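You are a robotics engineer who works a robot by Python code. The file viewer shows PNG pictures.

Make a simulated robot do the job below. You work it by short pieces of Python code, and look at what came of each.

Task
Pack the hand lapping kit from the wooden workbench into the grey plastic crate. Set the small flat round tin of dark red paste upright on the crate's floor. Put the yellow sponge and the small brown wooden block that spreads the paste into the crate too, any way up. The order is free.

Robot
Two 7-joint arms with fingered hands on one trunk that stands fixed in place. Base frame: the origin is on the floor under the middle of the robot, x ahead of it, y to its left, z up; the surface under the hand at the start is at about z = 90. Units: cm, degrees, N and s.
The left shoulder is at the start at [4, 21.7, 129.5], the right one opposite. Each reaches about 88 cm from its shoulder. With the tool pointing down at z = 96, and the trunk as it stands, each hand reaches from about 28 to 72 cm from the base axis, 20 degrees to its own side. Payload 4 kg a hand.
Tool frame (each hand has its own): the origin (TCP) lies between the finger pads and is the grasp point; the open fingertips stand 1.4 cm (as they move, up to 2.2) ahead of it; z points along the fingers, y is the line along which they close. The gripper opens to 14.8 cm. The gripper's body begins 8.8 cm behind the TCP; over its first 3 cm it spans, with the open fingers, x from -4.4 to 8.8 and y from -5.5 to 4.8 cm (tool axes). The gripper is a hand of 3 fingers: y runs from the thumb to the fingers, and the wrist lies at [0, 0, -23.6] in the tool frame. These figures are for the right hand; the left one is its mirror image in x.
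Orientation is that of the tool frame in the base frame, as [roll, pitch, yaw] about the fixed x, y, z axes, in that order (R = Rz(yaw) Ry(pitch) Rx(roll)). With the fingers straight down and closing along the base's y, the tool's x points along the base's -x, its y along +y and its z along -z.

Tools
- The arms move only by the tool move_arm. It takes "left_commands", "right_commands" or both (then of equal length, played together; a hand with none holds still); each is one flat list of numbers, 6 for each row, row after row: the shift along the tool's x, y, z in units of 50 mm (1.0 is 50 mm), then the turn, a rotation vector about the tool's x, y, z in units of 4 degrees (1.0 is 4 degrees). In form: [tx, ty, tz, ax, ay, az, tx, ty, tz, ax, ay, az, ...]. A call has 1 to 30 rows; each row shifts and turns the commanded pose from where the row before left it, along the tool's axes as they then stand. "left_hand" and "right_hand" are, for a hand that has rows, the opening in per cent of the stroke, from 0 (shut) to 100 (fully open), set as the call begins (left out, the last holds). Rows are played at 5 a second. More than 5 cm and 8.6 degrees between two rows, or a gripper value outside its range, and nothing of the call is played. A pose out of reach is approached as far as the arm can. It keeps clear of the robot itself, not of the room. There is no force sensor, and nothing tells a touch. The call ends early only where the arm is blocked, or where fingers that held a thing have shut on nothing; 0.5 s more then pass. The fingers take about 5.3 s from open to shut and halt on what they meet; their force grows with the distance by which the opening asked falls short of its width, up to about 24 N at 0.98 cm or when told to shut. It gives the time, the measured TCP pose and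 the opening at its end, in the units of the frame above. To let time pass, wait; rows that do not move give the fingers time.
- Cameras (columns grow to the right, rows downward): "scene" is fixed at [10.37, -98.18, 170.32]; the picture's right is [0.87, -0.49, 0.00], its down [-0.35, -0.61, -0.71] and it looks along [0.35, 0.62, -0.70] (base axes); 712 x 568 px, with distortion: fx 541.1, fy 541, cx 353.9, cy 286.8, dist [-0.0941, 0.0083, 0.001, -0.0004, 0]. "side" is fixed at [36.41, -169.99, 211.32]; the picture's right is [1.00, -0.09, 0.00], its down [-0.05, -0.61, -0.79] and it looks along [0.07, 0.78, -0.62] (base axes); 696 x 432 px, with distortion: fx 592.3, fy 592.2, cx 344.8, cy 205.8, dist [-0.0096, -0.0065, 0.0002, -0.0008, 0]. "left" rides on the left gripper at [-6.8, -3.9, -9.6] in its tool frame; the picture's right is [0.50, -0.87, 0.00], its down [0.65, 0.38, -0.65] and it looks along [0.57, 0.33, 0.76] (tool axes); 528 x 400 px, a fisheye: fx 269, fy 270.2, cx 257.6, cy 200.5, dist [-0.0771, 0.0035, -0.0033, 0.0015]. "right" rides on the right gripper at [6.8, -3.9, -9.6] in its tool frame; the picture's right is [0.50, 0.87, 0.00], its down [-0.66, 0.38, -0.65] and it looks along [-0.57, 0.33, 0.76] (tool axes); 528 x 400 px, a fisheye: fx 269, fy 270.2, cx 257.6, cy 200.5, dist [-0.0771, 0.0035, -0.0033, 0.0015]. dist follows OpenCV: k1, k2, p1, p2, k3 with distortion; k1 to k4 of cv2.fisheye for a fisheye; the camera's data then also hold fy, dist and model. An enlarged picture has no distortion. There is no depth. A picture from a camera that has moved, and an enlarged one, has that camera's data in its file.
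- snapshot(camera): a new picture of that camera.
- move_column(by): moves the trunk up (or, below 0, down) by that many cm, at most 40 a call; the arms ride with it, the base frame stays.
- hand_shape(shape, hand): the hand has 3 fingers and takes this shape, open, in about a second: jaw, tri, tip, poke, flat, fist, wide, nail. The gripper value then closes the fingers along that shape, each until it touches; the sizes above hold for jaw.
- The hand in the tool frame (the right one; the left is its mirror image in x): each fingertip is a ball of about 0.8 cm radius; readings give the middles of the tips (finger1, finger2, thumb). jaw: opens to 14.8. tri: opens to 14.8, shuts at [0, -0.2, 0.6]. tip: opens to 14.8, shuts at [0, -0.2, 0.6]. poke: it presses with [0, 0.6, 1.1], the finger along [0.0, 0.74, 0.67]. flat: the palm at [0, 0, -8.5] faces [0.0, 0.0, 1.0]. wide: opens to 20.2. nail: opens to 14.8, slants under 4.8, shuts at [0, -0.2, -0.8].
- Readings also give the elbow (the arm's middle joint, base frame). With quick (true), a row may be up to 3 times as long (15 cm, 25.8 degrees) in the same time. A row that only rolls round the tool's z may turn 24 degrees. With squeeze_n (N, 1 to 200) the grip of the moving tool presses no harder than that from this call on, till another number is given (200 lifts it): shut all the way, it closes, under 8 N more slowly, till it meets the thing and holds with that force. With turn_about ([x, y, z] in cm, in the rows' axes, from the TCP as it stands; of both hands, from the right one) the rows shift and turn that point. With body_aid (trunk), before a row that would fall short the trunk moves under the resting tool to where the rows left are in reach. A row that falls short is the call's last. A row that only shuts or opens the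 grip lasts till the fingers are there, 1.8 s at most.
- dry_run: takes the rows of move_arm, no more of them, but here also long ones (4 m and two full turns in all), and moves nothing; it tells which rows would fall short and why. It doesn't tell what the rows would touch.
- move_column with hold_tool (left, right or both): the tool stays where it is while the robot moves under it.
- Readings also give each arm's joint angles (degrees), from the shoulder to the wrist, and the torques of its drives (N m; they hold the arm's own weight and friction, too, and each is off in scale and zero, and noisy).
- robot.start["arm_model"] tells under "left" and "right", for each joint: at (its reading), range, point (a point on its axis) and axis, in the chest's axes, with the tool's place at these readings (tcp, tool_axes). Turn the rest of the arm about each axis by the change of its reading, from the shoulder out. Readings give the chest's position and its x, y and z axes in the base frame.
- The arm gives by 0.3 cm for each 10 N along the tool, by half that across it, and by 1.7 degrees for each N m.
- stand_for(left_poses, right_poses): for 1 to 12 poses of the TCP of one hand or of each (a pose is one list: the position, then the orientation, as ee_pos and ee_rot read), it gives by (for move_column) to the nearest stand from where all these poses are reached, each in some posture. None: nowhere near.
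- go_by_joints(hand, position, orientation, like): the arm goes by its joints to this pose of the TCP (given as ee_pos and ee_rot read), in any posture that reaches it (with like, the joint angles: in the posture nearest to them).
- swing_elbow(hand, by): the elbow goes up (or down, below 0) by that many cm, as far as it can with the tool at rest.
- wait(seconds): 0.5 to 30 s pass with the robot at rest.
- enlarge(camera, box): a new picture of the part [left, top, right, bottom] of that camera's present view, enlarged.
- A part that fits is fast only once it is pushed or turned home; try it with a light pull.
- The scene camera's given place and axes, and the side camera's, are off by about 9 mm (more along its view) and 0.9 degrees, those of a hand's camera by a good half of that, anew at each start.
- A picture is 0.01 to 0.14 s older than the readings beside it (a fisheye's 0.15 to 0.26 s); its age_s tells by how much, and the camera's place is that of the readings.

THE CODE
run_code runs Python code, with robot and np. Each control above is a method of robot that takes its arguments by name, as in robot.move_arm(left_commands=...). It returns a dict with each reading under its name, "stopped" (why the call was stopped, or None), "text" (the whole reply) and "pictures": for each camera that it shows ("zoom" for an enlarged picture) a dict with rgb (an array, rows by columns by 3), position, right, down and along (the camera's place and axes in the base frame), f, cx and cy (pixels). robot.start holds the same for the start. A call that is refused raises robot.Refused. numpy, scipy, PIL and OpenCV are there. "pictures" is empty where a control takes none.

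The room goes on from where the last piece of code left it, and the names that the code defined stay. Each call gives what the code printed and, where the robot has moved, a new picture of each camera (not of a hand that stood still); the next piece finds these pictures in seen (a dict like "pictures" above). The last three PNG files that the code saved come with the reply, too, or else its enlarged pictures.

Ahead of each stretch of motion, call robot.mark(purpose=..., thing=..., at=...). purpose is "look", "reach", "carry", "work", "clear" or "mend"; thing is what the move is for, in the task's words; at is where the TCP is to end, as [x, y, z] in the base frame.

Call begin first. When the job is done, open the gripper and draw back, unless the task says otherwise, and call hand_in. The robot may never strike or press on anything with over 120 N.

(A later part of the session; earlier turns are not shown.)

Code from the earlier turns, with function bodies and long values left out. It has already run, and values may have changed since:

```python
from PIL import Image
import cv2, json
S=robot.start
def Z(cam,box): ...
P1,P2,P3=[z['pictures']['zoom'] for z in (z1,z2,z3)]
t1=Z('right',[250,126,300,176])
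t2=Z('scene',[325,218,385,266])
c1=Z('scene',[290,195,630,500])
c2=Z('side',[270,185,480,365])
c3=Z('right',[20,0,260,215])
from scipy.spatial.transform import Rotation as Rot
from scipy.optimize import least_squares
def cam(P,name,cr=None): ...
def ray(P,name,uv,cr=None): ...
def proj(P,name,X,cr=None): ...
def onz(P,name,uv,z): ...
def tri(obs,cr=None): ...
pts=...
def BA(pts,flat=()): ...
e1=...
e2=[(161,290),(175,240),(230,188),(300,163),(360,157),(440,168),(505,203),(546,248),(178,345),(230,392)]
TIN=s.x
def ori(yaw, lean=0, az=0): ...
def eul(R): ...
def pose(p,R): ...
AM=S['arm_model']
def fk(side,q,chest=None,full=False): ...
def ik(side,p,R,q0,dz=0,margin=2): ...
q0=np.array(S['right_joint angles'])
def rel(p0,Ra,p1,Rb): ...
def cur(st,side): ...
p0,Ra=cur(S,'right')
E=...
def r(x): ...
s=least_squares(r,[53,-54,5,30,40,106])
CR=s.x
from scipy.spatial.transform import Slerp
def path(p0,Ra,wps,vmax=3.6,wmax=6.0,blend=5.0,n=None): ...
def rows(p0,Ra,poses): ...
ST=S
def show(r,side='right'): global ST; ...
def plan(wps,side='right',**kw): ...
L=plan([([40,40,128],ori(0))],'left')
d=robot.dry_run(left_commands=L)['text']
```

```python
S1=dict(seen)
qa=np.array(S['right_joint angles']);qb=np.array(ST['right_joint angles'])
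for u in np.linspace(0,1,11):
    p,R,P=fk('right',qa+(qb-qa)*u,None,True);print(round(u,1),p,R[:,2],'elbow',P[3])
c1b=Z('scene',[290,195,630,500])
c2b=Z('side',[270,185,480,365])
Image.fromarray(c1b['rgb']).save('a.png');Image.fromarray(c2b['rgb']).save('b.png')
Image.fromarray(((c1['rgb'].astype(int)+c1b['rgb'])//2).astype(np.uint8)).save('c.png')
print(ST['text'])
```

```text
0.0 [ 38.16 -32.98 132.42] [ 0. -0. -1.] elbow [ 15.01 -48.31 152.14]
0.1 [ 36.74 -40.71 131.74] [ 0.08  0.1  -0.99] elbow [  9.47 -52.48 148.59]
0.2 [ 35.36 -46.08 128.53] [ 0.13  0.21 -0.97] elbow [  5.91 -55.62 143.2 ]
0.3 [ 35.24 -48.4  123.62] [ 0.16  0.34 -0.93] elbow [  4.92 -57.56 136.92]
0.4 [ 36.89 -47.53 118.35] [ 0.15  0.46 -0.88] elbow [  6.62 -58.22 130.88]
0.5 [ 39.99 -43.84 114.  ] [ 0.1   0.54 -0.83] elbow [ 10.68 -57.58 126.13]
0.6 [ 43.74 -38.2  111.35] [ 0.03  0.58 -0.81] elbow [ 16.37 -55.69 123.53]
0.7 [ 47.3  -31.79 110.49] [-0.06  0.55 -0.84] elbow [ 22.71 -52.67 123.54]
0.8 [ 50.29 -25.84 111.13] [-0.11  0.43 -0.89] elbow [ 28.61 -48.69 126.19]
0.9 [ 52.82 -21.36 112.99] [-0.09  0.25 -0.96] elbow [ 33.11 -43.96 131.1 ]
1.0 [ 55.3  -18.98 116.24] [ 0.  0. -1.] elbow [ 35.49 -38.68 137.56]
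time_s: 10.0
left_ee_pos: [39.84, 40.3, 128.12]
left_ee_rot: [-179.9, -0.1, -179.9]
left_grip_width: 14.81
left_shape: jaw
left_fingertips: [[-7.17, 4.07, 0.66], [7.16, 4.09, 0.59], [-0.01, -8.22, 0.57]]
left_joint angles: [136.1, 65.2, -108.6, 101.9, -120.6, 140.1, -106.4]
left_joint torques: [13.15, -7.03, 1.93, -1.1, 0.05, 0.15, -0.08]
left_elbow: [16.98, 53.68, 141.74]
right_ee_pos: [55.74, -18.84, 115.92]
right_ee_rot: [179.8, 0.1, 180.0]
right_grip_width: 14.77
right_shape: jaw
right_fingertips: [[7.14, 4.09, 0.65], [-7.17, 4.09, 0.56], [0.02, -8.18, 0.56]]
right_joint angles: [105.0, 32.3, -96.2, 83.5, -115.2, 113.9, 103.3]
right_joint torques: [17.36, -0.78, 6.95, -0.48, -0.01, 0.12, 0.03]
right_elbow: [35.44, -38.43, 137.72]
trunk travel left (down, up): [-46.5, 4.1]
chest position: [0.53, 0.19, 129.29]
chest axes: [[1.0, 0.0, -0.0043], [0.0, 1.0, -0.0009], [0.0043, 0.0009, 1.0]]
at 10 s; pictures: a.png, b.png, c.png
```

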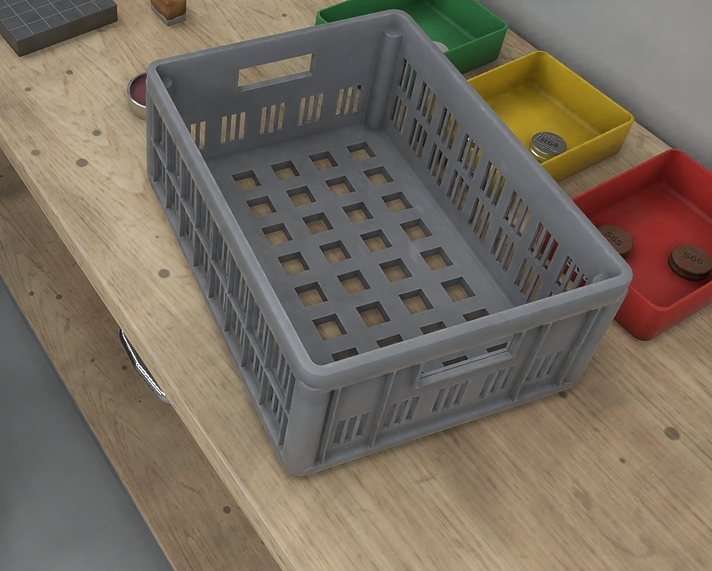

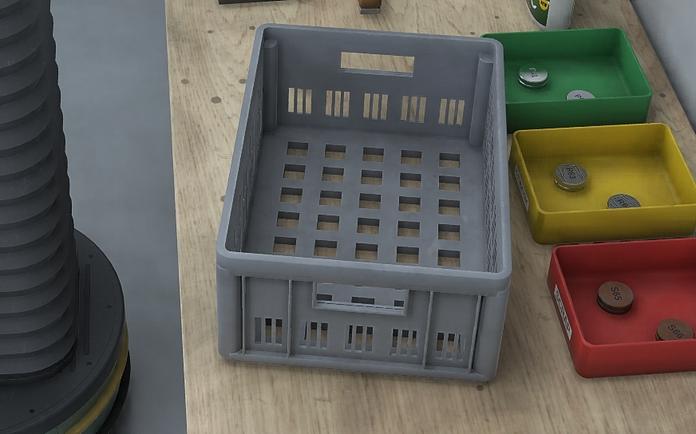

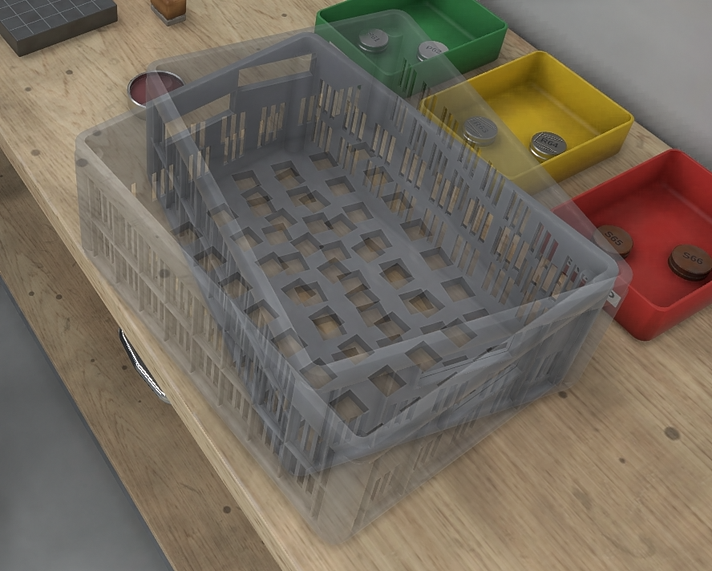

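```python
def fitcrate(E,free=False):
    def r(x):
        cx,cy,a=x[:3];w,l,z=x[3:] if free else CR[3:]
        u=np.array([np.cos(np.radians(a)),np.sin(np.radians(a))]);v=np.array([-u[1],u[0]]);o=[]
        for k,L in E.items():
            for P,n,uv in L:
                d=onz(P,n,uv,z)[:2]-[cx,cy]
                o.append({'x-':d@u+w/2,'x+':d@u-w/2,'y-':d@v+l/2,'y+':d@v-l/2}[k])
        return o
    s=least_squares(r,CR if free else CR[:3]);print(s.x,s.fun);return s.x
E2={'x-':[(c1b,'scene',(150,90)),(c1b,'scene',(295,365)),(c2b,'side',(254,36)),(c2b,'side',(216,248))],
   'y+':[(c1b,'scene',(162,56)),(c1b,'scene',(388,9)),(c2b,'side',(270,23)),(c2b,'side',(492,38))],
   'x+':[(c1b,'scene',(412,18)),(c1b,'scene',(627,262)),(c2b,'side',(504,50)),(c2b,'side',(512,268))],
   'y-':[(c1b,'scene',(325,378)),(c1b,'scene',(620,287)),(c2b,'side',(230,262)),(c2b,'side',(498,283))]}
fitcrate(E2,True);CR2=fitcrate(E2);print(CR2-CR[:3],np.linalg.norm(CR2[:2]-CR[:2]))
# floor holes: precise pose before/after
for P,n,L in [(c2,'side',[(220,178),(372,161),(241,279),(405,259)]),(c2b,'side',[(297,148),(449,160),(285,244),(450,258)])]:
    print([onz(P,n,uv,91.1)[:2] for uv in L])
k1=Z('scene',[335,190,510,310]);k2=Z('scene',[400,330,625,470]);k3=Z('side',[315,185,455,275])
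```

```text
[ 59.01 -51.44 -10.95  30.51  40.78 106.12] [-0.22 -0.09  0.06  0.25  0.28 -0.09 -0.1  -0.09  0.16  0.15 -0.1  -0.21
  0.05  0.03 -0.08  0.01]
[ 58.97 -51.52 -10.94] [-0.16 -0.03  0.16  0.35  0.41  0.04  0.02  0.03  0.05  0.04 -0.15 -0.26
 -0.06 -0.08 -0.22 -0.14]
[  6.01   2.59 -15.58] 6.547721713200422
[array([ 42.49, -40.3 ]), array([ 61.66, -38.7 ]), array([ 43.88, -57.35]), array([ 63.06, -55.76])]
[array([ 52.54, -35.52]), array([ 71.33, -39.29]), array([ 49.42, -52.22]), array([ 68.31, -56.02])]
at 10 s; pictures: 091_zoom.png, 092_zoom.png, 093_zoom.png
```

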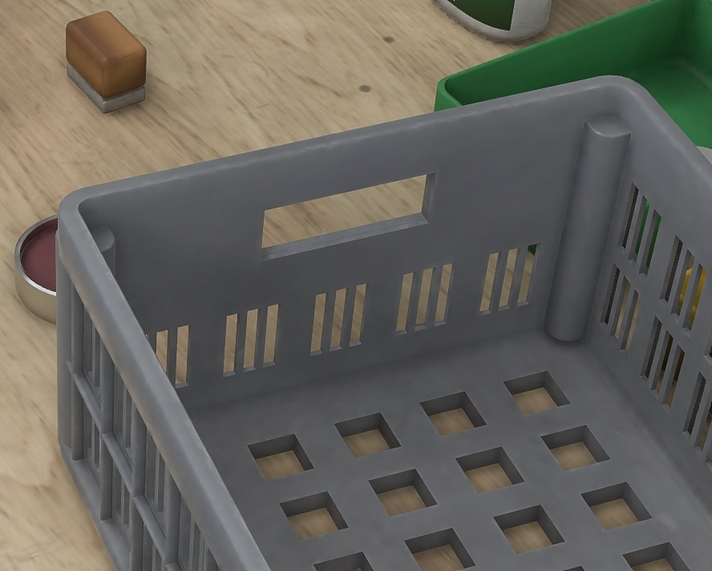

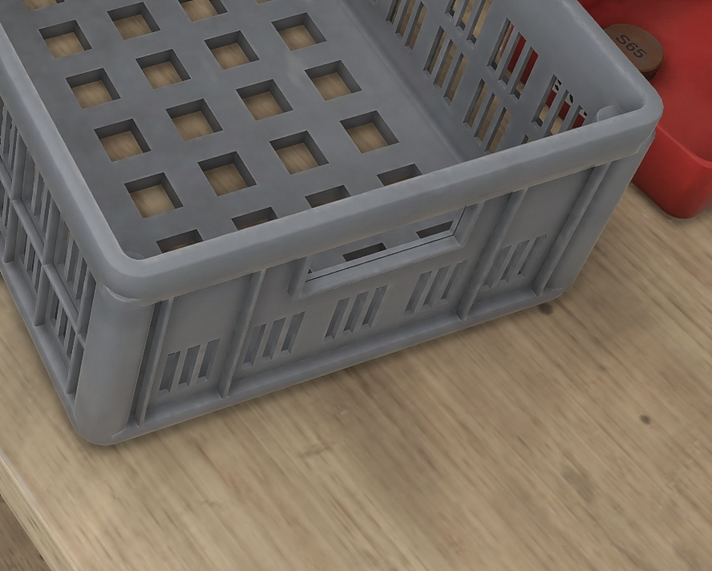

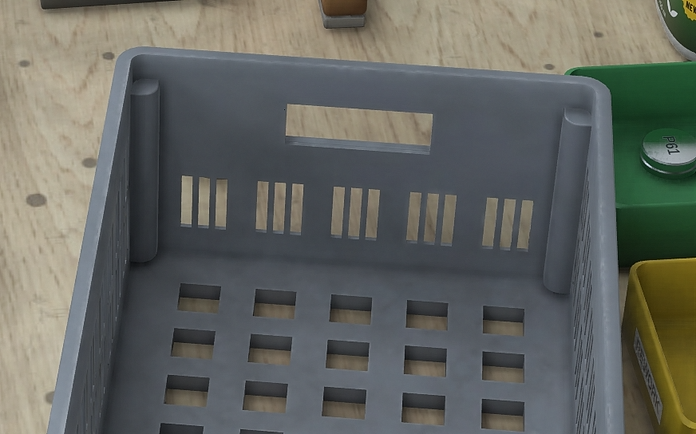

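```python
r1=Z('right',[215,15,425,205])
r2=Z('right',[60,0,230,130])
def overlay(P,name,lines,fn,sc=1,dots=()):
    im=cv2.resize(P['rgb'],None,fx=sc,fy=sc,interpolation=cv2.INTER_CUBIC).copy()
    for L in lines:
        L=np.array(L,float); D=np.concatenate([np.linspace(L[i],L[i+1],20) for i in range(len(L)-1)])
        o,R=cam(P,name); D=D[((D-o)@R)[:,2]>1]
        if len(D)<2: continue
        uv=(proj(P,name,D)+.5)*sc-.5; cv2.polylines(im,[np.clip(uv*16,-1e6,1e6).astype(np.int32)],False,(255,0,255),1,cv2.LINE_AA,4)
    for X in dots:
        uv=(proj(P,name,X)[0]+.5)*sc-.5; cv2.circle(im,tuple(int(round(v)) for v in uv),2,(255,0,0),-1)
    Image.fromarray(im).save(fn)
def rect(c,a,w,l,z):
    u=np.array([np.cos(np.radians(a)),np.sin(np.radians(a))]);v=np.array([-u[1],u[0]])
    return [list(np.array(c[:2])+u*i*w/2+v*j*l/2)+[z] for i,j in((-1,-1),(1,-1),(1,1),(-1,1),(-1,-1))]
def circ(c,r,z): return [[c[0]+r*np.cos(t),c[1]+r*np.sin(t),z] for t in np.linspace(0,2*np.pi,40)]
Ls=[rect(CR2,CR2[2],CR[3],CR[4],CR[5]),circ(TIN,TIN[3],TIN[2]),rect([66.15,-3.78],0,3,4.8,93.75)]
overlay(r1,'right',Ls,'a.png',dots=[tri(pts[k])[0] for k in pts]);overlay(r2,'right',Ls,'b.png');overlay(S1['right'],'right',Ls,'c.png',2)
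```

```text
at 10 s; pictures: a.png, b.png, c.png
```

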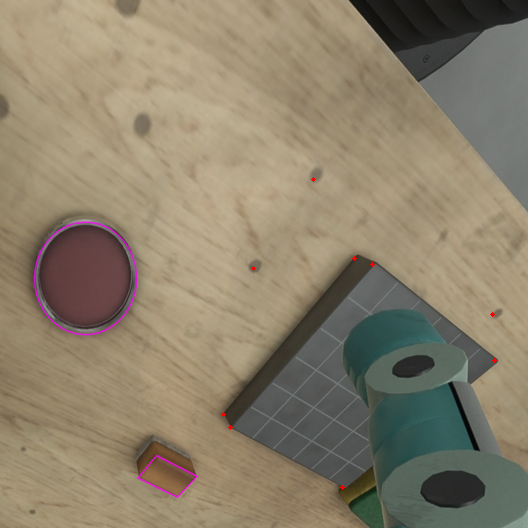

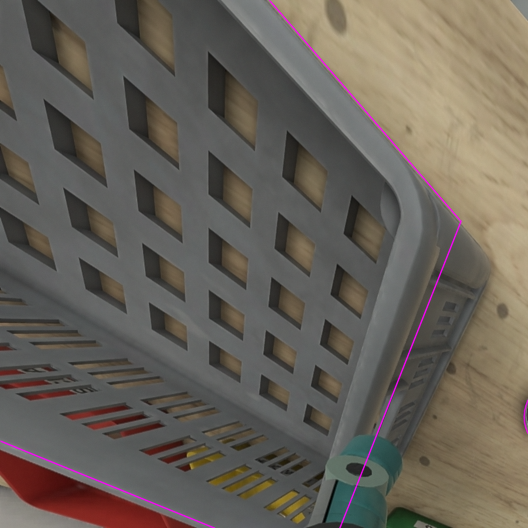

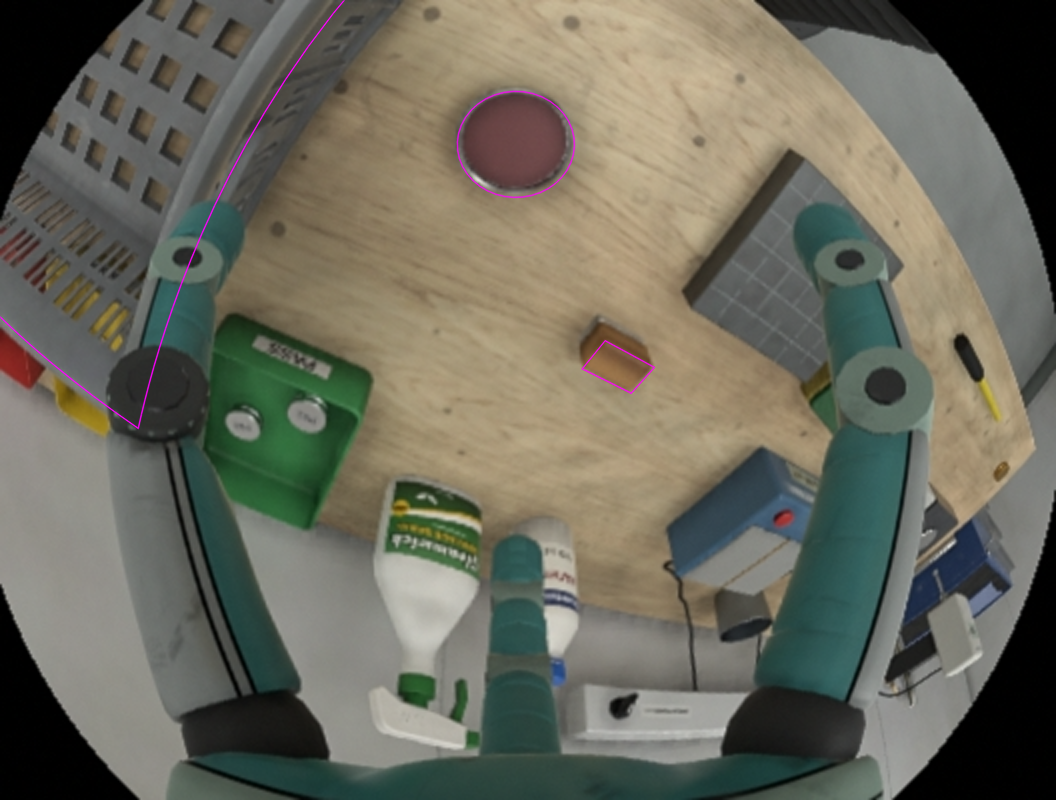

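```python
for k,uv in {'A':(497,360),'C':(232,428),'D':(374,261),'Db':(358,254),'Cb':(224,413),'k1':(255,265),'k2':(316,175),'k3':(497,313)}.items(): pts[k].append((r1,'right',uv))
BA(pts,flat=('Db','Cb','k1','k2','k3','k4'))
for z in (106.2,106.8):
    print(z,'right outer',onz(r2,'right',(436,235),z),onz(r2,'right',(370,425),z),'inner',onz(r2,'right',(398,235),z),onz(r2,'right',(338,425),z))
    print('  side outer',onz(k3,'side',(150,47),z),onz(k3,'side',(590,76),z),'scene outer',onz(k1,'scene',(90,186),z),onz(k1,'scene',(590,77),z))
    print('  x- wall: right outer',onz(r2,'right',(268,0),z),onz(r2,'right',(410,165),z),'inner',onz(r2,'right',(218,0),z),onz(r2,'right',(380,170),z))
```

```text
cost 11.66965500687584 table z 90.20667674563205 [0.3  0.25 0.29 0.32]
{'scene': array([-0.2 ,  0.07,  0.35, -0.7 ,  0.03,  0.33]), 'side': array([ 0.21, -0.1 ,  0.32,  0.36,  0.4 , -0.29]), 'right': array([-0.06,  0.03,  0.02, -0.24,  0.33,  0.01]), 'left': array([ 0.08,  0.05,  0.  , -0.08,  0.13,  0.05])}
A [43.94 12.44 92.97] [0.06 0.04 0.03 0.03 0.04]
B [58.73 12.9  93.04] [0.05 0.1  0.04 0.12]
C [59.23 -1.75 93.07] [0.04 0.06 0.09 0.05 0.09]
D [44.47 -2.23 92.96] [0.1  0.14 0.02 0.07 0.1 ]
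Db [44.47 -2.11 90.26] [0.03 0.04 0.06 0.07]
Cb [59.31 -1.54 90.25] [0.03 0.05 0.07 0.04]
k1 [48.81 -8.12 90.18] [0.05 0.04 0.08 0.02 0.04]
k2 [42.81 -8.47 90.12] [0.02 0.02 0.02 0.  ]
k3 [41.45 11.33 90.16] [0.04 0.05 0.06 0.05]
k4 [64.38 21.99 90.08] [0.16 0.17 0.09 0.07]
btn [69.73 20.38 98.27] [0.05 0.06 0.04]
106.2 right outer [ 48.9  -29.53 106.2 ] [ 59.7  -31.42 106.2 ] inner [ 49.82 -31.1  106.2 ] [ 60.8  -33.32 106.2 ]
  side outer [ 49.85 -28.87 106.2 ] [ 76.34 -33.91 106.2 ] scene outer [ 50.29 -28.95 106.2 ] [ 75.89 -33.91 106.2 ]
  x- wall: right outer [ 46.55 -35.8  106.2 ] [ 47.51 -30.96 106.2 ] inner [ 47.43 -37.28 106.2 ] [ 48.3  -32.05 106.2 ]
106.8 right outer [ 48.91 -29.33 106.8 ] [ 59.37 -31.16 106.8 ] inner [ 49.79 -30.85 106.8 ] [ 60.43 -33.   106.8 ]
  side outer [ 49.77 -29.67 106.8 ] [ 76.11 -34.69 106.8 ] scene outer [ 49.92 -29.6  106.8 ] [ 75.27 -34.51 106.8 ]
  x- wall: right outer [ 46.63 -35.4  106.8 ] [ 47.56 -30.71 106.8 ] inner [ 47.48 -36.84 106.8 ] [ 48.32 -31.77 106.8 ]
at 10 s; pictures: none, as the robot has not moved
```

```python
def go(wps,hand=None,squeeze=None,extra=0,**kw):
    Rw=plan(wps,**kw)+[0.]*6*extra
    d=robot.dry_run(right_commands=Rw)['text']
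    if 'every row is in reach' not in d: print('NOT RUN',d); return None
    a={}
    if hand is not None: a['right_hand']=float(hand)
    if squeeze is not None: a['squeeze_n']=squeeze
    r=robot.move_arm(right_commands=Rw,**a); show(r); return r
robot.mark(purpose='mend',thing='grey plastic crate',at=[53.6,-30.4,105.8])
go([([53.6,-30.4,112.5],ori(-11)),([53.6,-30.4,105.8],ori(-11))],hand=45,vmax=2.2,blend=3)
```

```text
t 12.8 stopped None
  ee_pos [53.57, -30.63, 105.92]
  ee_rot [180.0, -0.2, 169.0]
  grip_width 6.6
  fingertips [[3.57, 1.98, 0.64], [-3.53, 2.03, 0.58], [0.06, -4.1, 0.61]]
  joint angles [94.7, 48.2, -97.0, 90.4, -119.7, 104.5, 110.1]
  joint torques [15.41, -0.01, 7.48, 0.0, -0.11, -0.03, 0.03]
  elbow [30.79, -46.79, 131.55]
  chest [0.56, 0.09, 129.43]
at 13 s; pictures: scene, right, side
```

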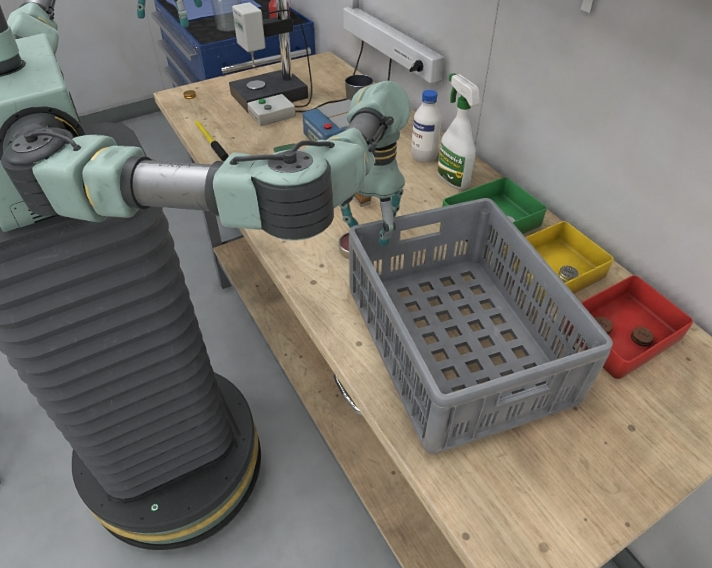

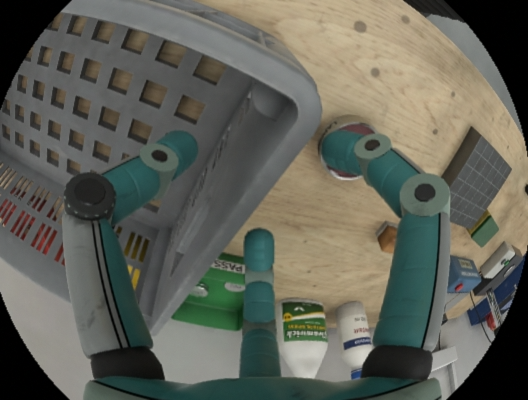

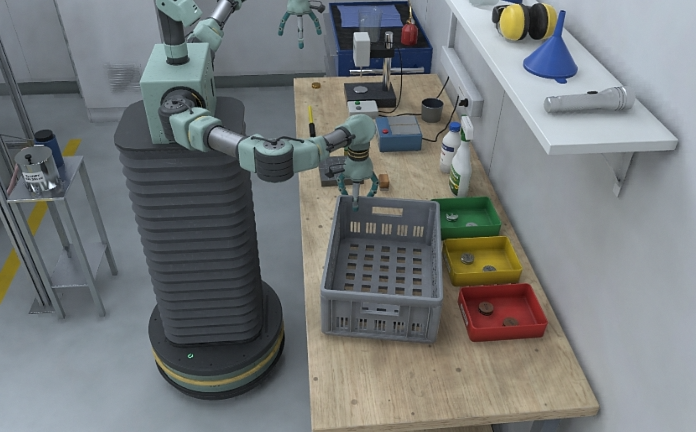

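```python
show(robot.move_arm(right_commands=[0.]*12,right_hand=0,squeeze_n=15))
g1=Z('scene',[330,175,430,255]);g2=Z('right',[150,60,370,280])
```

```text
t 15.8 stopped None
  ee_pos [53.6, -30.6, 105.8]
  ee_rot [180.0, -0.2, 169.0]
  grip_width 1.16
  fingertips [[0.54, 0.51, 0.52], [-0.57, 0.45, 0.42], [0.0, -1.56, 0.52]]
  joint angles [94.6, 48.2, -97.0, 90.5, -119.8, 104.4, 110.2]
  joint torques [16.18, 0.59, 7.55, -0.66, -0.33, 0.14, -0.09]
  elbow [30.48, -47.1, 131.08]
  chest [0.59, 0.12, 129.43]
at 16 s; pictures: scene, right, side, 100_zoom.png, 101_zoom.png
```

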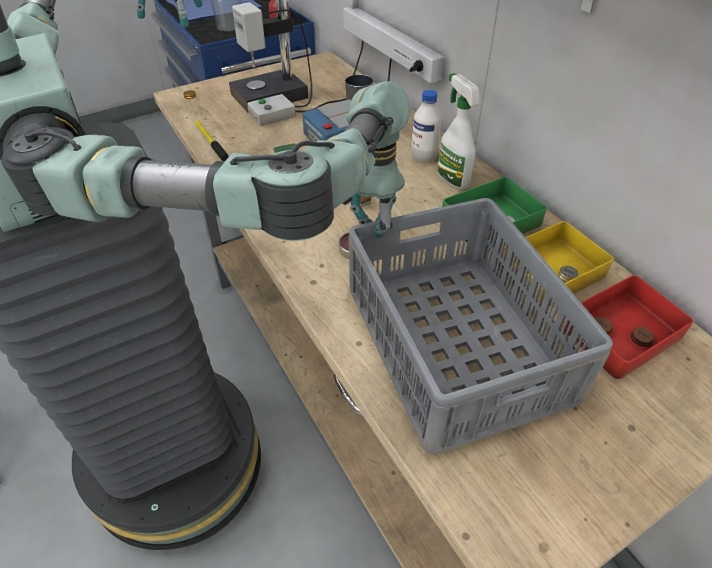

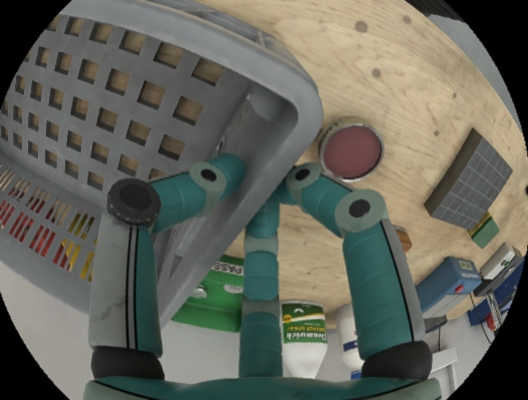

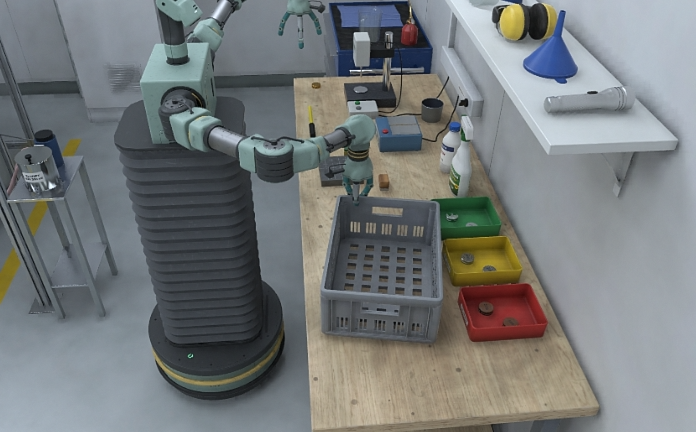

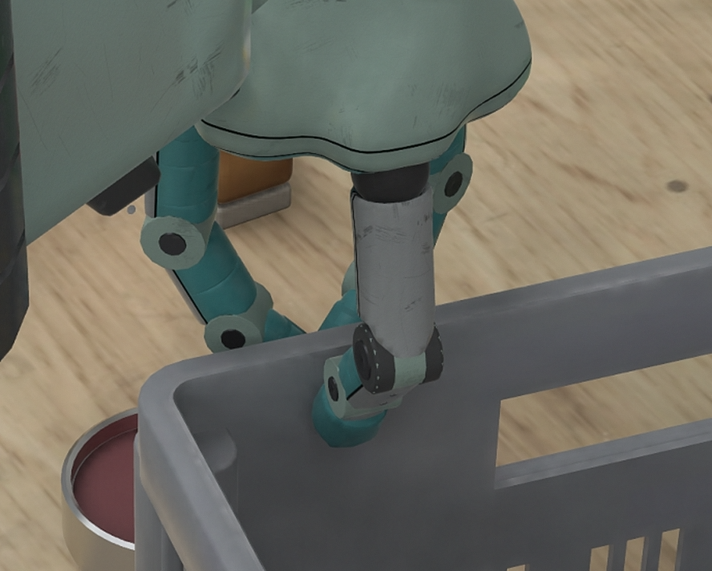

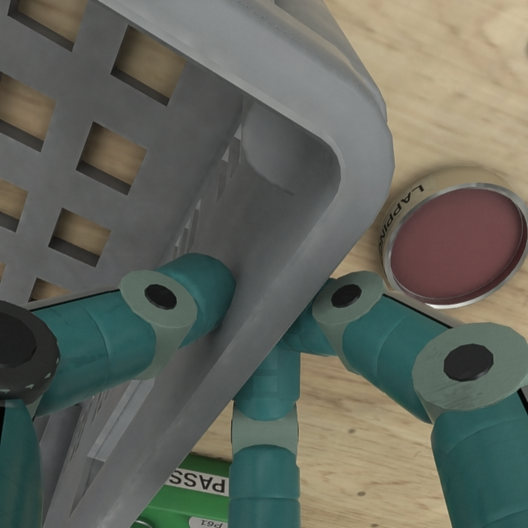

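```python
robot.mark(purpose='mend',thing='grey plastic crate',at=[42.4,-35.3,105.8])
go([([42.4,-35.3,105.85],ori(5))],vmax=1.3)
c1c=Z('scene',[290,195,630,500]);c2c=Z('side',[270,185,480,365])
Image.fromarray(((c1['rgb'].astype(int)+c1c['rgb'])//2).astype(np.uint8)).save('a.png')
Image.fromarray(c2c['rgb']).save('b.png')
```

```text
t 19.4 stopped None
  ee_pos [42.43, -35.36, 105.88]
  ee_rot [-179.9, 0.2, -175.0]
  grip_width 1.15
  fingertips [[0.54, 0.51, 0.52], [-0.57, 0.45, 0.42], [0.0, -1.56, 0.52]]
  joint angles [98.4, 66.4, -100.6, 115.2, -121.0, 103.8, 100.9]
  joint torques [12.51, -1.98, 7.67, -0.57, 0.13, 0.17, -0.02]
  elbow [21.15, -53.66, 131.52]
  chest [0.54, 0.04, 129.46]
at 19 s; pictures: scene, right, side, a.png, b.png
```

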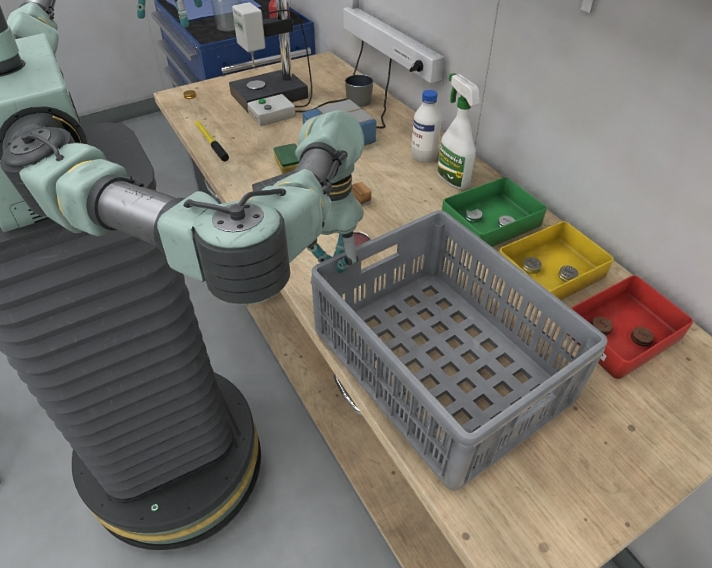

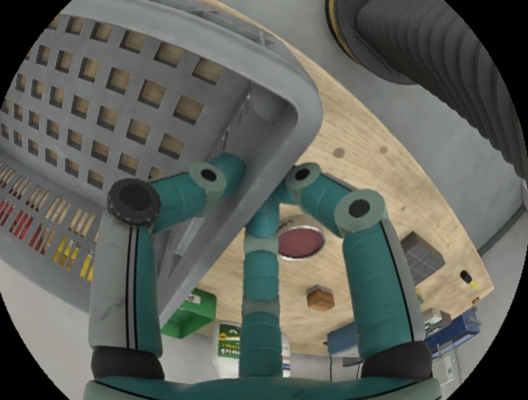

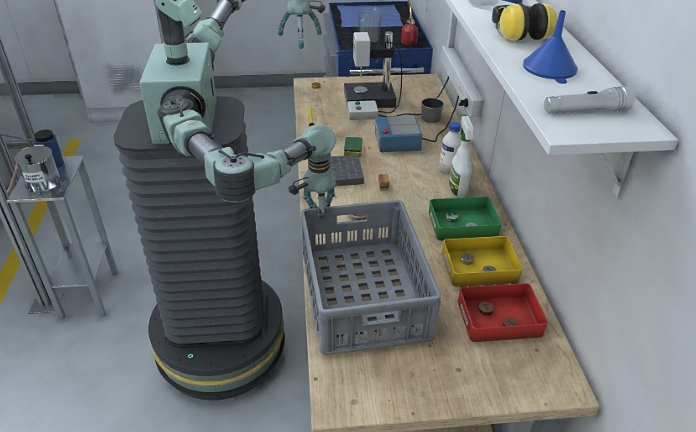

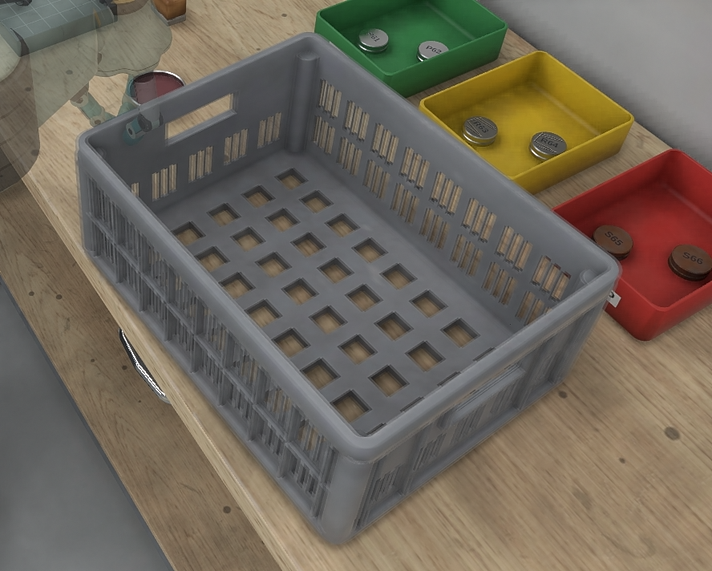

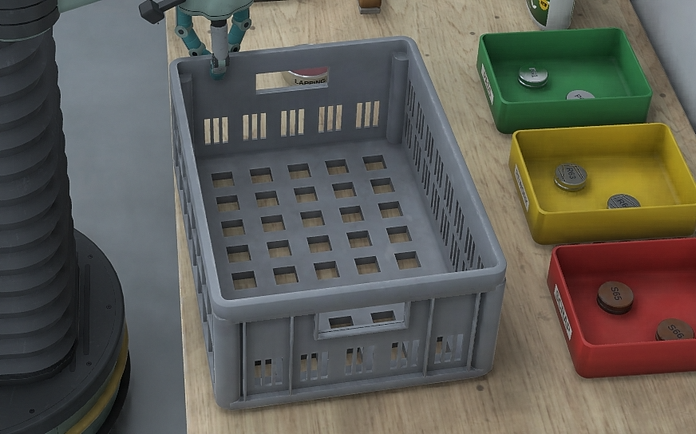

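```python
def fittin(obs):
    def r(x):
        return [np.linalg.norm(onz(P,n,uv,x[2])[:2]-x[:2])-x[3] for P,n,e in obs for uv in e]
    s=least_squares(r,[55,-20,92,3]);print('tin',s.x,np.std(s.fun));return s.x
TIN=fittin([(t1,'right',e1),(t2,'scene',e2)])
robot.mark(purpose='clear',thing='grey plastic crate',at=[42.4,-35.3,105.8])
show(robot.move_arm(right_commands=[0.]*6,right_hand=28))
robot.mark(purpose='reach',thing='tin of dark red paste',at=[float(TIN[0]),float(TIN[1]),91.7])
go([([42.4,-35.3,112],ori(5)),([50.5,-24.5,112],ori(2)),([TIN[0],TIN[1],106],ori(0)),([TIN[0],TIN[1],95.5],ori(0))],hand=68,vmax=2.6,blend=3.5)
```

```text
tin [ 55.66 -18.82  92.24   3.7 ] 0.05499235064882978
t 21.0 stopped None
  ee_pos [42.42, -35.2, 105.92]
  ee_rot [-179.9, 0.2, -175.0]
  grip_width 4.32
  fingertips [[2.52, 1.39, 0.62], [-2.38, 1.34, 0.59], [0.02, -2.98, 0.59]]
  joint angles [98.6, 66.3, -100.5, 115.1, -120.9, 104.0, 100.8]
  joint torques [10.51, -1.63, 7.06, -0.11, -0.04, 0.02, 0.0]
  elbow [21.37, -54.07, 131.59]
  chest [0.45, -0.03, 129.32]
t 25.6 stopped None
  ee_pos [55.64, -18.78, 95.43]
  ee_rot [-179.7, -0.1, -179.9]
  grip_width 9.96
  fingertips [[5.06, 2.9, 0.58], [-4.94, 2.87, 0.54], [-0.02, -5.83, 0.63]]
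  joint angles [82.7, 32.1, -96.9, 83.7, -123.7, 94.2, 114.1]
  joint torques [16.84, 1.15, 6.76, 0.73, -0.07, -0.03, -0.01]
  elbow [36.24, -38.41, 124.93]
  chest [0.57, 0.1, 129.53]
at 26 s; pictures: scene, right, side
```

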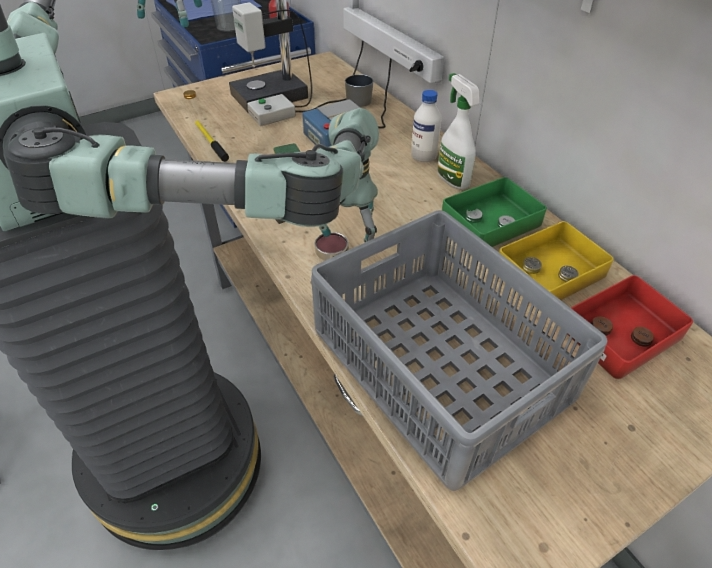

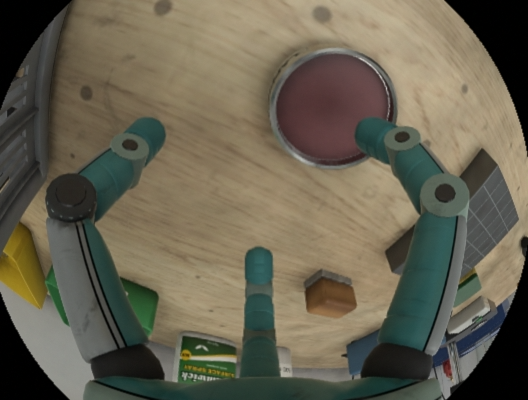

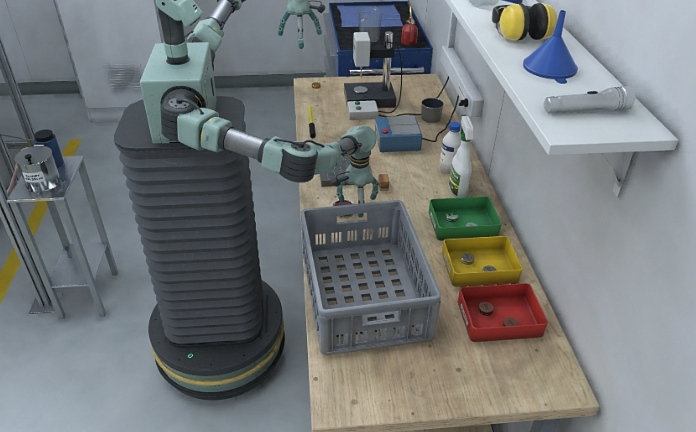

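```python
S2=dict(seen)
t3=Z('right',[255,30,415,190]);t4=Z('scene',[300,220,360,268]);P1b=Z('scene',[240,130,400,270])
```

```text
at 26 s; pictures: 112_zoom.png, 113_zoom.png, 114_zoom.png
```

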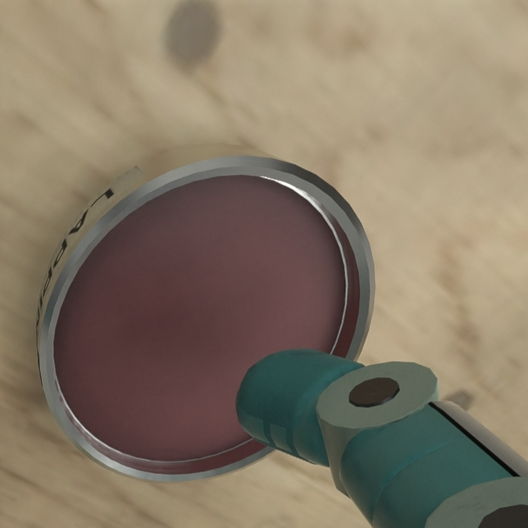

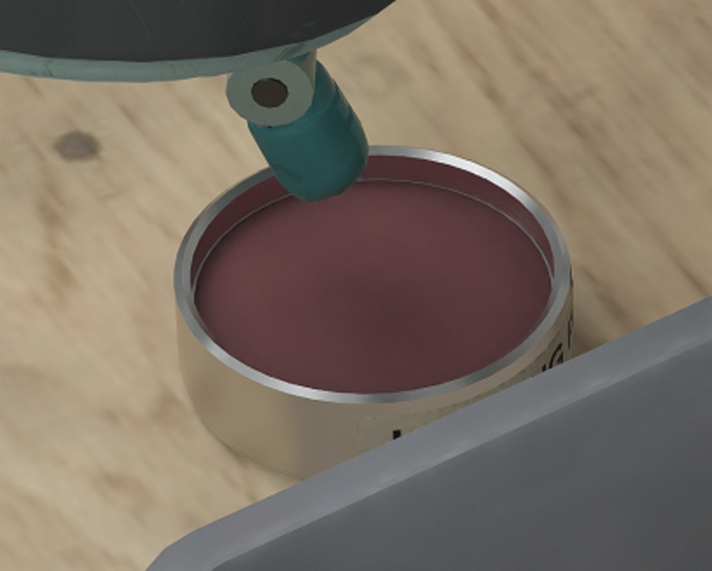

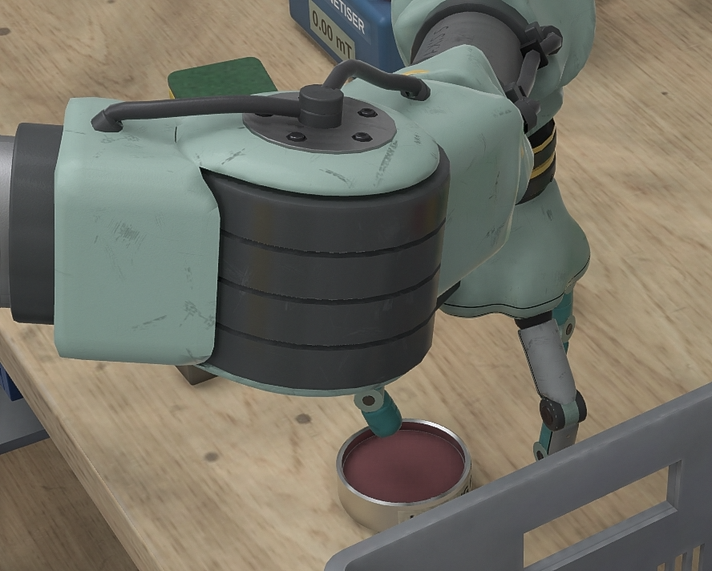

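```python
e3=[(40,350),(50,283),(97,215),(170,168),(240,155),(310,172),(360,220),(375,280),(365,340),(240,467),(170,481),(100,462),(55,412)]
e4=[(174,277),(190,228),(245,178),(380,146),(460,157),(530,195),(571,265),(555,325),(490,378),(370,404),(270,388),(200,340)]
TIN=fittin([(t3,'right',e3),(t4,'scene',e4)])
p,R=cur(ST,'right');tips=p+np.array(ST['right_fingertips'])@R.T
print(tips, proj(t4,'scene',tips[0]),proj(t3,'right',tips[0]))
for z in (89.8,90,90.2):
    print(z,[np.linalg.norm(onz(t4,'scene',uv,z)[:2]-TIN[:2]) for uv in [(205,425),(240,457),(290,479)]],np.linalg.norm(onz(t3,'right',(205,145),z)[:2]-TIN[:2]))
print('knot',*tri([(t3,'right',(193,32)),(r1,'right',(142,124)),(P3,'right',(142,79))]))
overlay(t3,'right',[circ(TIN,TIN[3],TIN[2]),circ(TIN,TIN[3],90)],'a.png',dots=[tips[0]]);overlay(t4,'scene',[circ(TIN,TIN[3],TIN[2]),circ(TIN,TIN[3],90)],'b.png',dots=[tips[0]])
```

```text
tin [ 51.07 -16.41  92.15   3.71] 0.07053734403614029
[[ 50.57 -15.89  94.84]
 [ 60.57 -15.9   94.87]
 [ 55.67 -24.61  94.83]] [[335.7  152.87]] [[276.97 389.97]]
89.8 [np.float64(3.649595880372673), np.float64(3.6010365396539266), np.float64(3.52383692509391)] 3.5580752102159052
90 [np.float64(3.7359073935829588), np.float64(3.7454906223384015), np.float64(3.7124411580722017)] 3.580413327945961
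90.2 [np.float64(3.8333502832243855), np.float64(3.897170573510445), np.float64(3.904293059265113)] 3.6035711330763163
knot [ 46.71 -19.92  89.97] [0.13 0.14 0.01]
at 26 s; pictures: a.png, b.png
```

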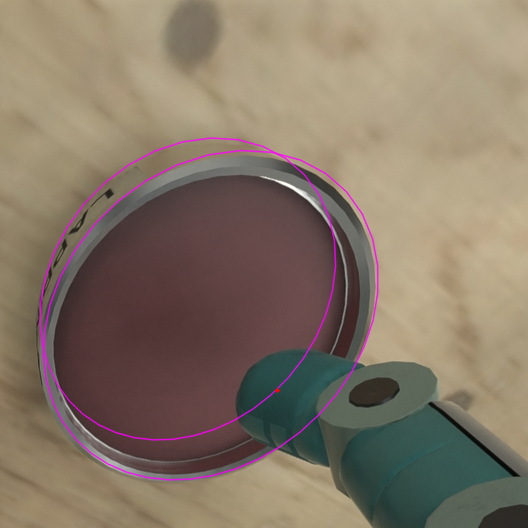

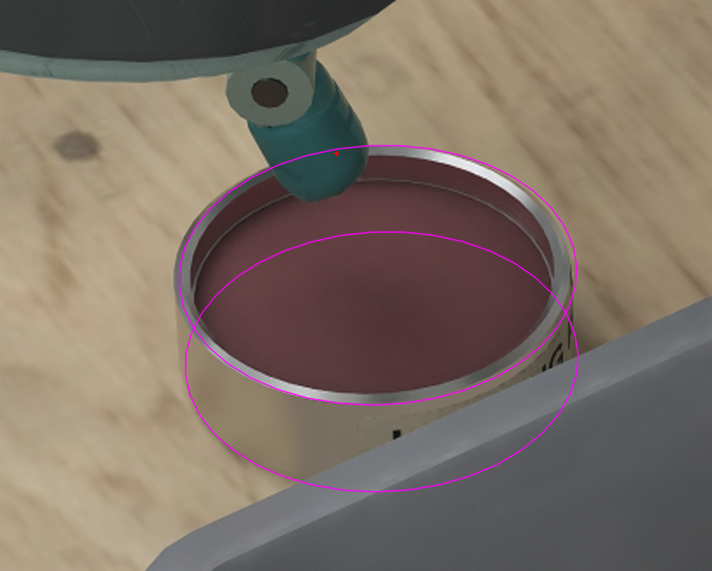

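```python
robot.mark(purpose='reach',thing='tin of dark red paste',at=[51.15,-16.45,91.7])
go([([51.15,-16.45,95.0],ori(0)),([51.15,-16.45,91.7],ori(0))],vmax=1.2,blend=1.6)
t5=Z('right',[130,20,390,280])
```

```text
t 28.1 stopped None
  ee_pos [51.2, -16.52, 91.77]
  ee_rot [-180.0, -0.3, 179.8]
  grip_width 9.96
  fingertips [[5.06, 2.9, 0.58], [-4.94, 2.87, 0.54], [-0.02, -5.83, 0.63]]
  joint angles [77.8, 32.9, -96.9, 92.9, -128.6, 92.0, 124.7]
  joint torques [16.15, 0.31, 7.04, 0.97, 0.05, -0.07, -0.09]
  elbow [35.62, -39.0, 122.84]
  chest [0.56, 0.1, 129.53]
at 28 s; pictures: scene, right, side, 117_zoom.png
```

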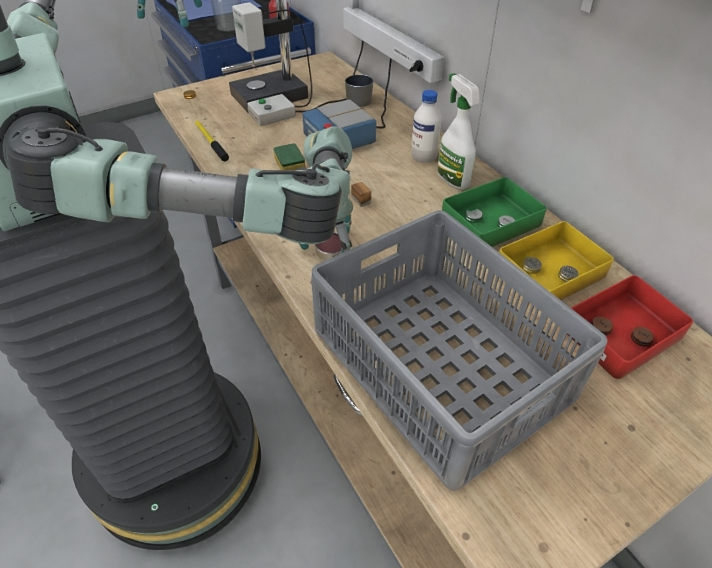

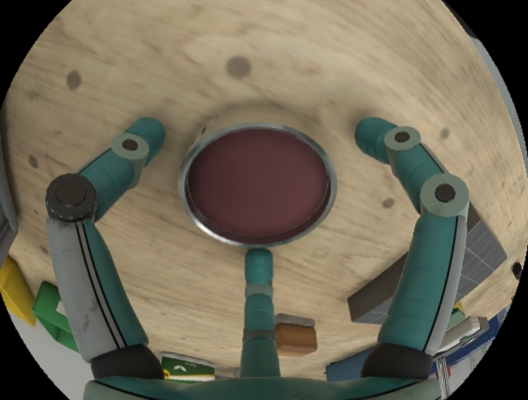

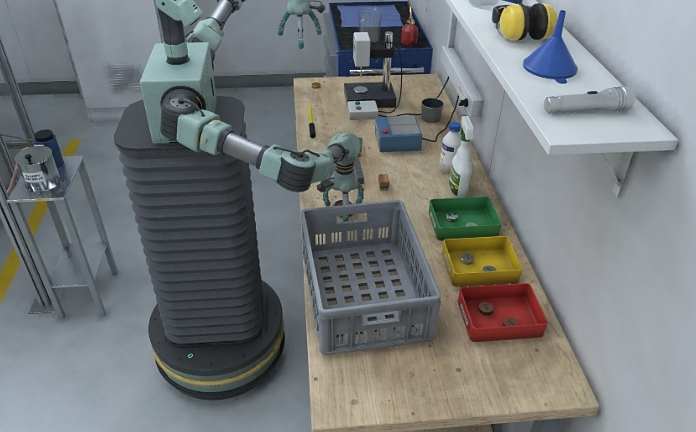

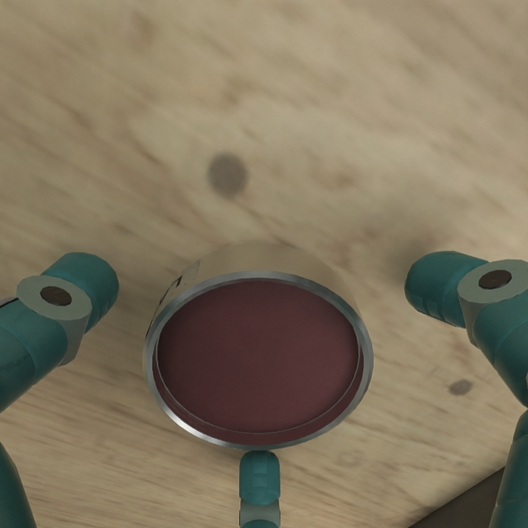

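```python
show(robot.move_arm(right_commands=[0.]*6,right_hand=0,squeeze_n=10))
t6=Z('right',[130,20,390,280])
for nm,(a,b,c) in {'h1':((289,179),(372,161),(437,443)),'h2':((256,196),(334,165),(442,425)),'h3':((221,214),(297,170),(448,405))}.items():
    print(*tri([(c1,'scene',a),(c2,'side',b),(c3,'right',c)]))
print(*tri([(k1,'scene',(280,457)),(k3,'side',(199,298)),(r2,'right',(367,232))]))
print(*tri([(k1,'scene',(367,435)),(k3,'side',(275,304)),(r2,'right',(350,292))]))
print(*tri([(k1,'scene',(313,515)),(k3,'side',(193,343)),(r2,'right',(305,171))]))
```

```text
t 30.1 stopped None
  ee_pos [51.18, -16.45, 91.8]
  ee_rot [-180.0, -0.3, 179.8]
  grip_width 6.77
  fingertips [[3.64, 2.06, 0.59], [-3.46, 1.95, 0.59], [-0.02, -4.2, 0.64]]
  joint angles [77.7, 33.0, -96.9, 93.0, -128.7, 92.0, 124.8]
  joint torques [16.65, 0.59, 7.0, 1.38, 0.0, 0.03, -0.04]
  elbow [35.71, -38.96, 122.44]
  chest [0.57, 0.1, 129.53]
[ 61.38 -38.62  91.18] [0.01 0.2  0.21]
[ 56.59 -39.08  91.36] [0.01 0.11 0.11]
[ 51.92 -39.43  91.26] [0.13 0.11 0.06]
[ 52.69 -38.93  94.62] [2.18 0.68 1.61]
[ 57.14 -39.9   94.57] [2.17 0.52 1.71]
[ 51.9  -42.92  94.6 ] [2.19 0.67 1.63]
at 30 s; pictures: scene, right, side, 120_zoom.png
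```

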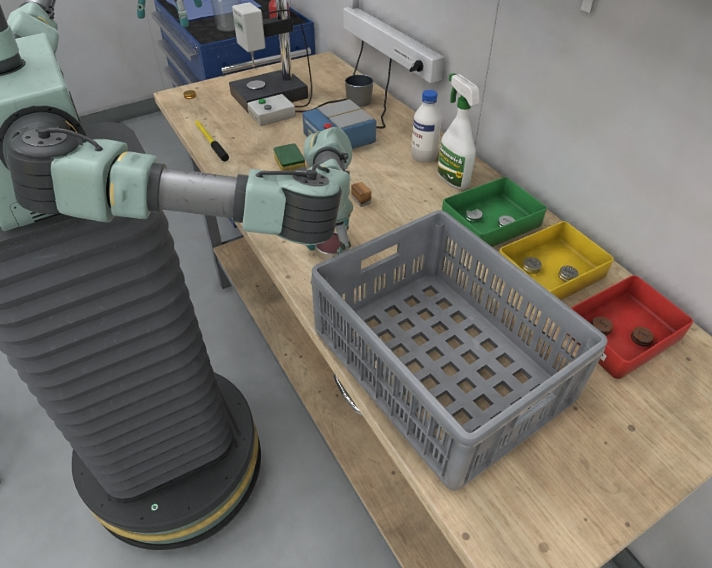

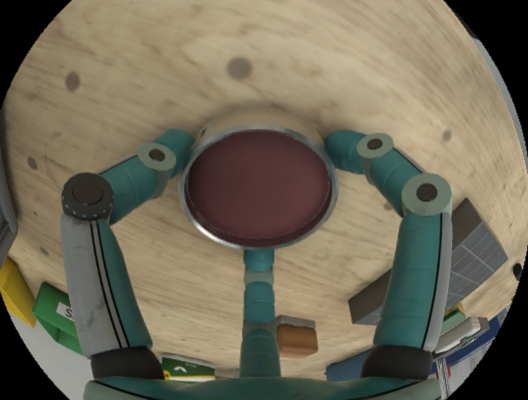

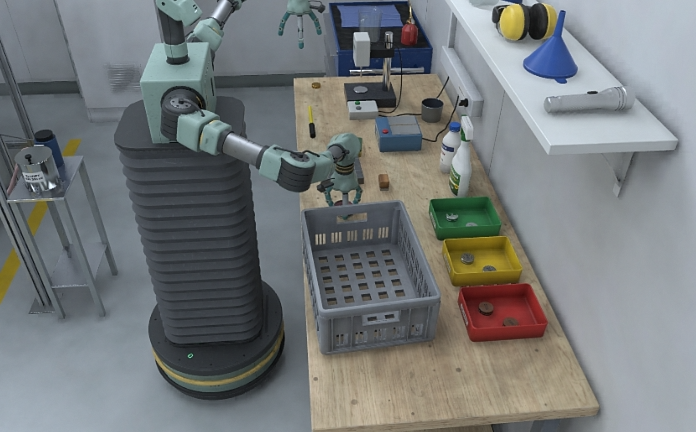

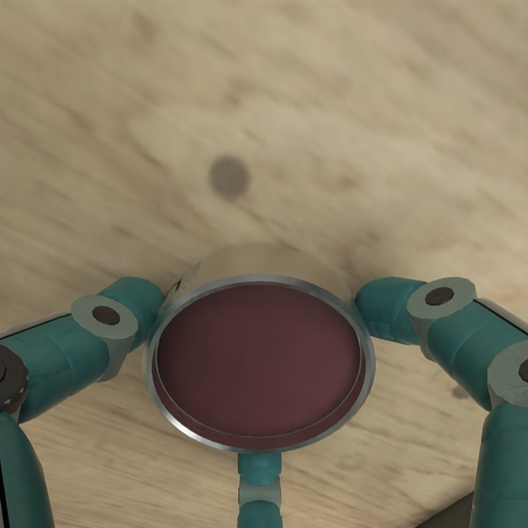

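```python
p,R=cur(ST,'right')
W=[([p[0],p[1]-2,113],ori(5)),([51,-59.5,113],ori(25)),([51,-59.5,96.5],ori(25))]
d=robot.dry_run(right_commands=plan(W[:2]+[([51,-59.5,92.5],ori(25))],vmax=3.4,blend=8))['text'];print(d)
if 'every row' in d:
    robot.mark(purpose='carry',thing='tin of dark red paste',at=[51,-59.5,93])
    go(W,vmax=3.4,blend=8)
    t7=Z('right',[130,20,390,280]);k4=Z('scene',[370,290,520,410])
```

```text
every row is in reach
right fingertips at the last pose, as now bent (base frame): [[46.9, -59.2, 91.7], [53.4, -56.3, 91.7], [52.8, -63.4, 91.7]]
t 36.8 stopped None
  ee_pos [50.94, -59.53, 96.41]
  ee_rot [-179.9, 0.1, -155.0]
  grip_width 6.74
  fingertips [[3.64, 2.06, 0.59], [-3.46, 1.95, 0.59], [-0.02, -4.2, 0.64]]
  joint angles [86.2, 60.2, -105.6, 51.4, -105.0, 87.8, 29.2]
  joint torques [14.33, 1.45, 5.47, -0.95, -0.16, 0.09, 0.02]
  elbow [24.72, -51.94, 127.45]
  chest [0.59, 0.06, 129.48]
at 37 s; pictures: scene, right, side, 125_zoom.png, 126_zoom.png
```

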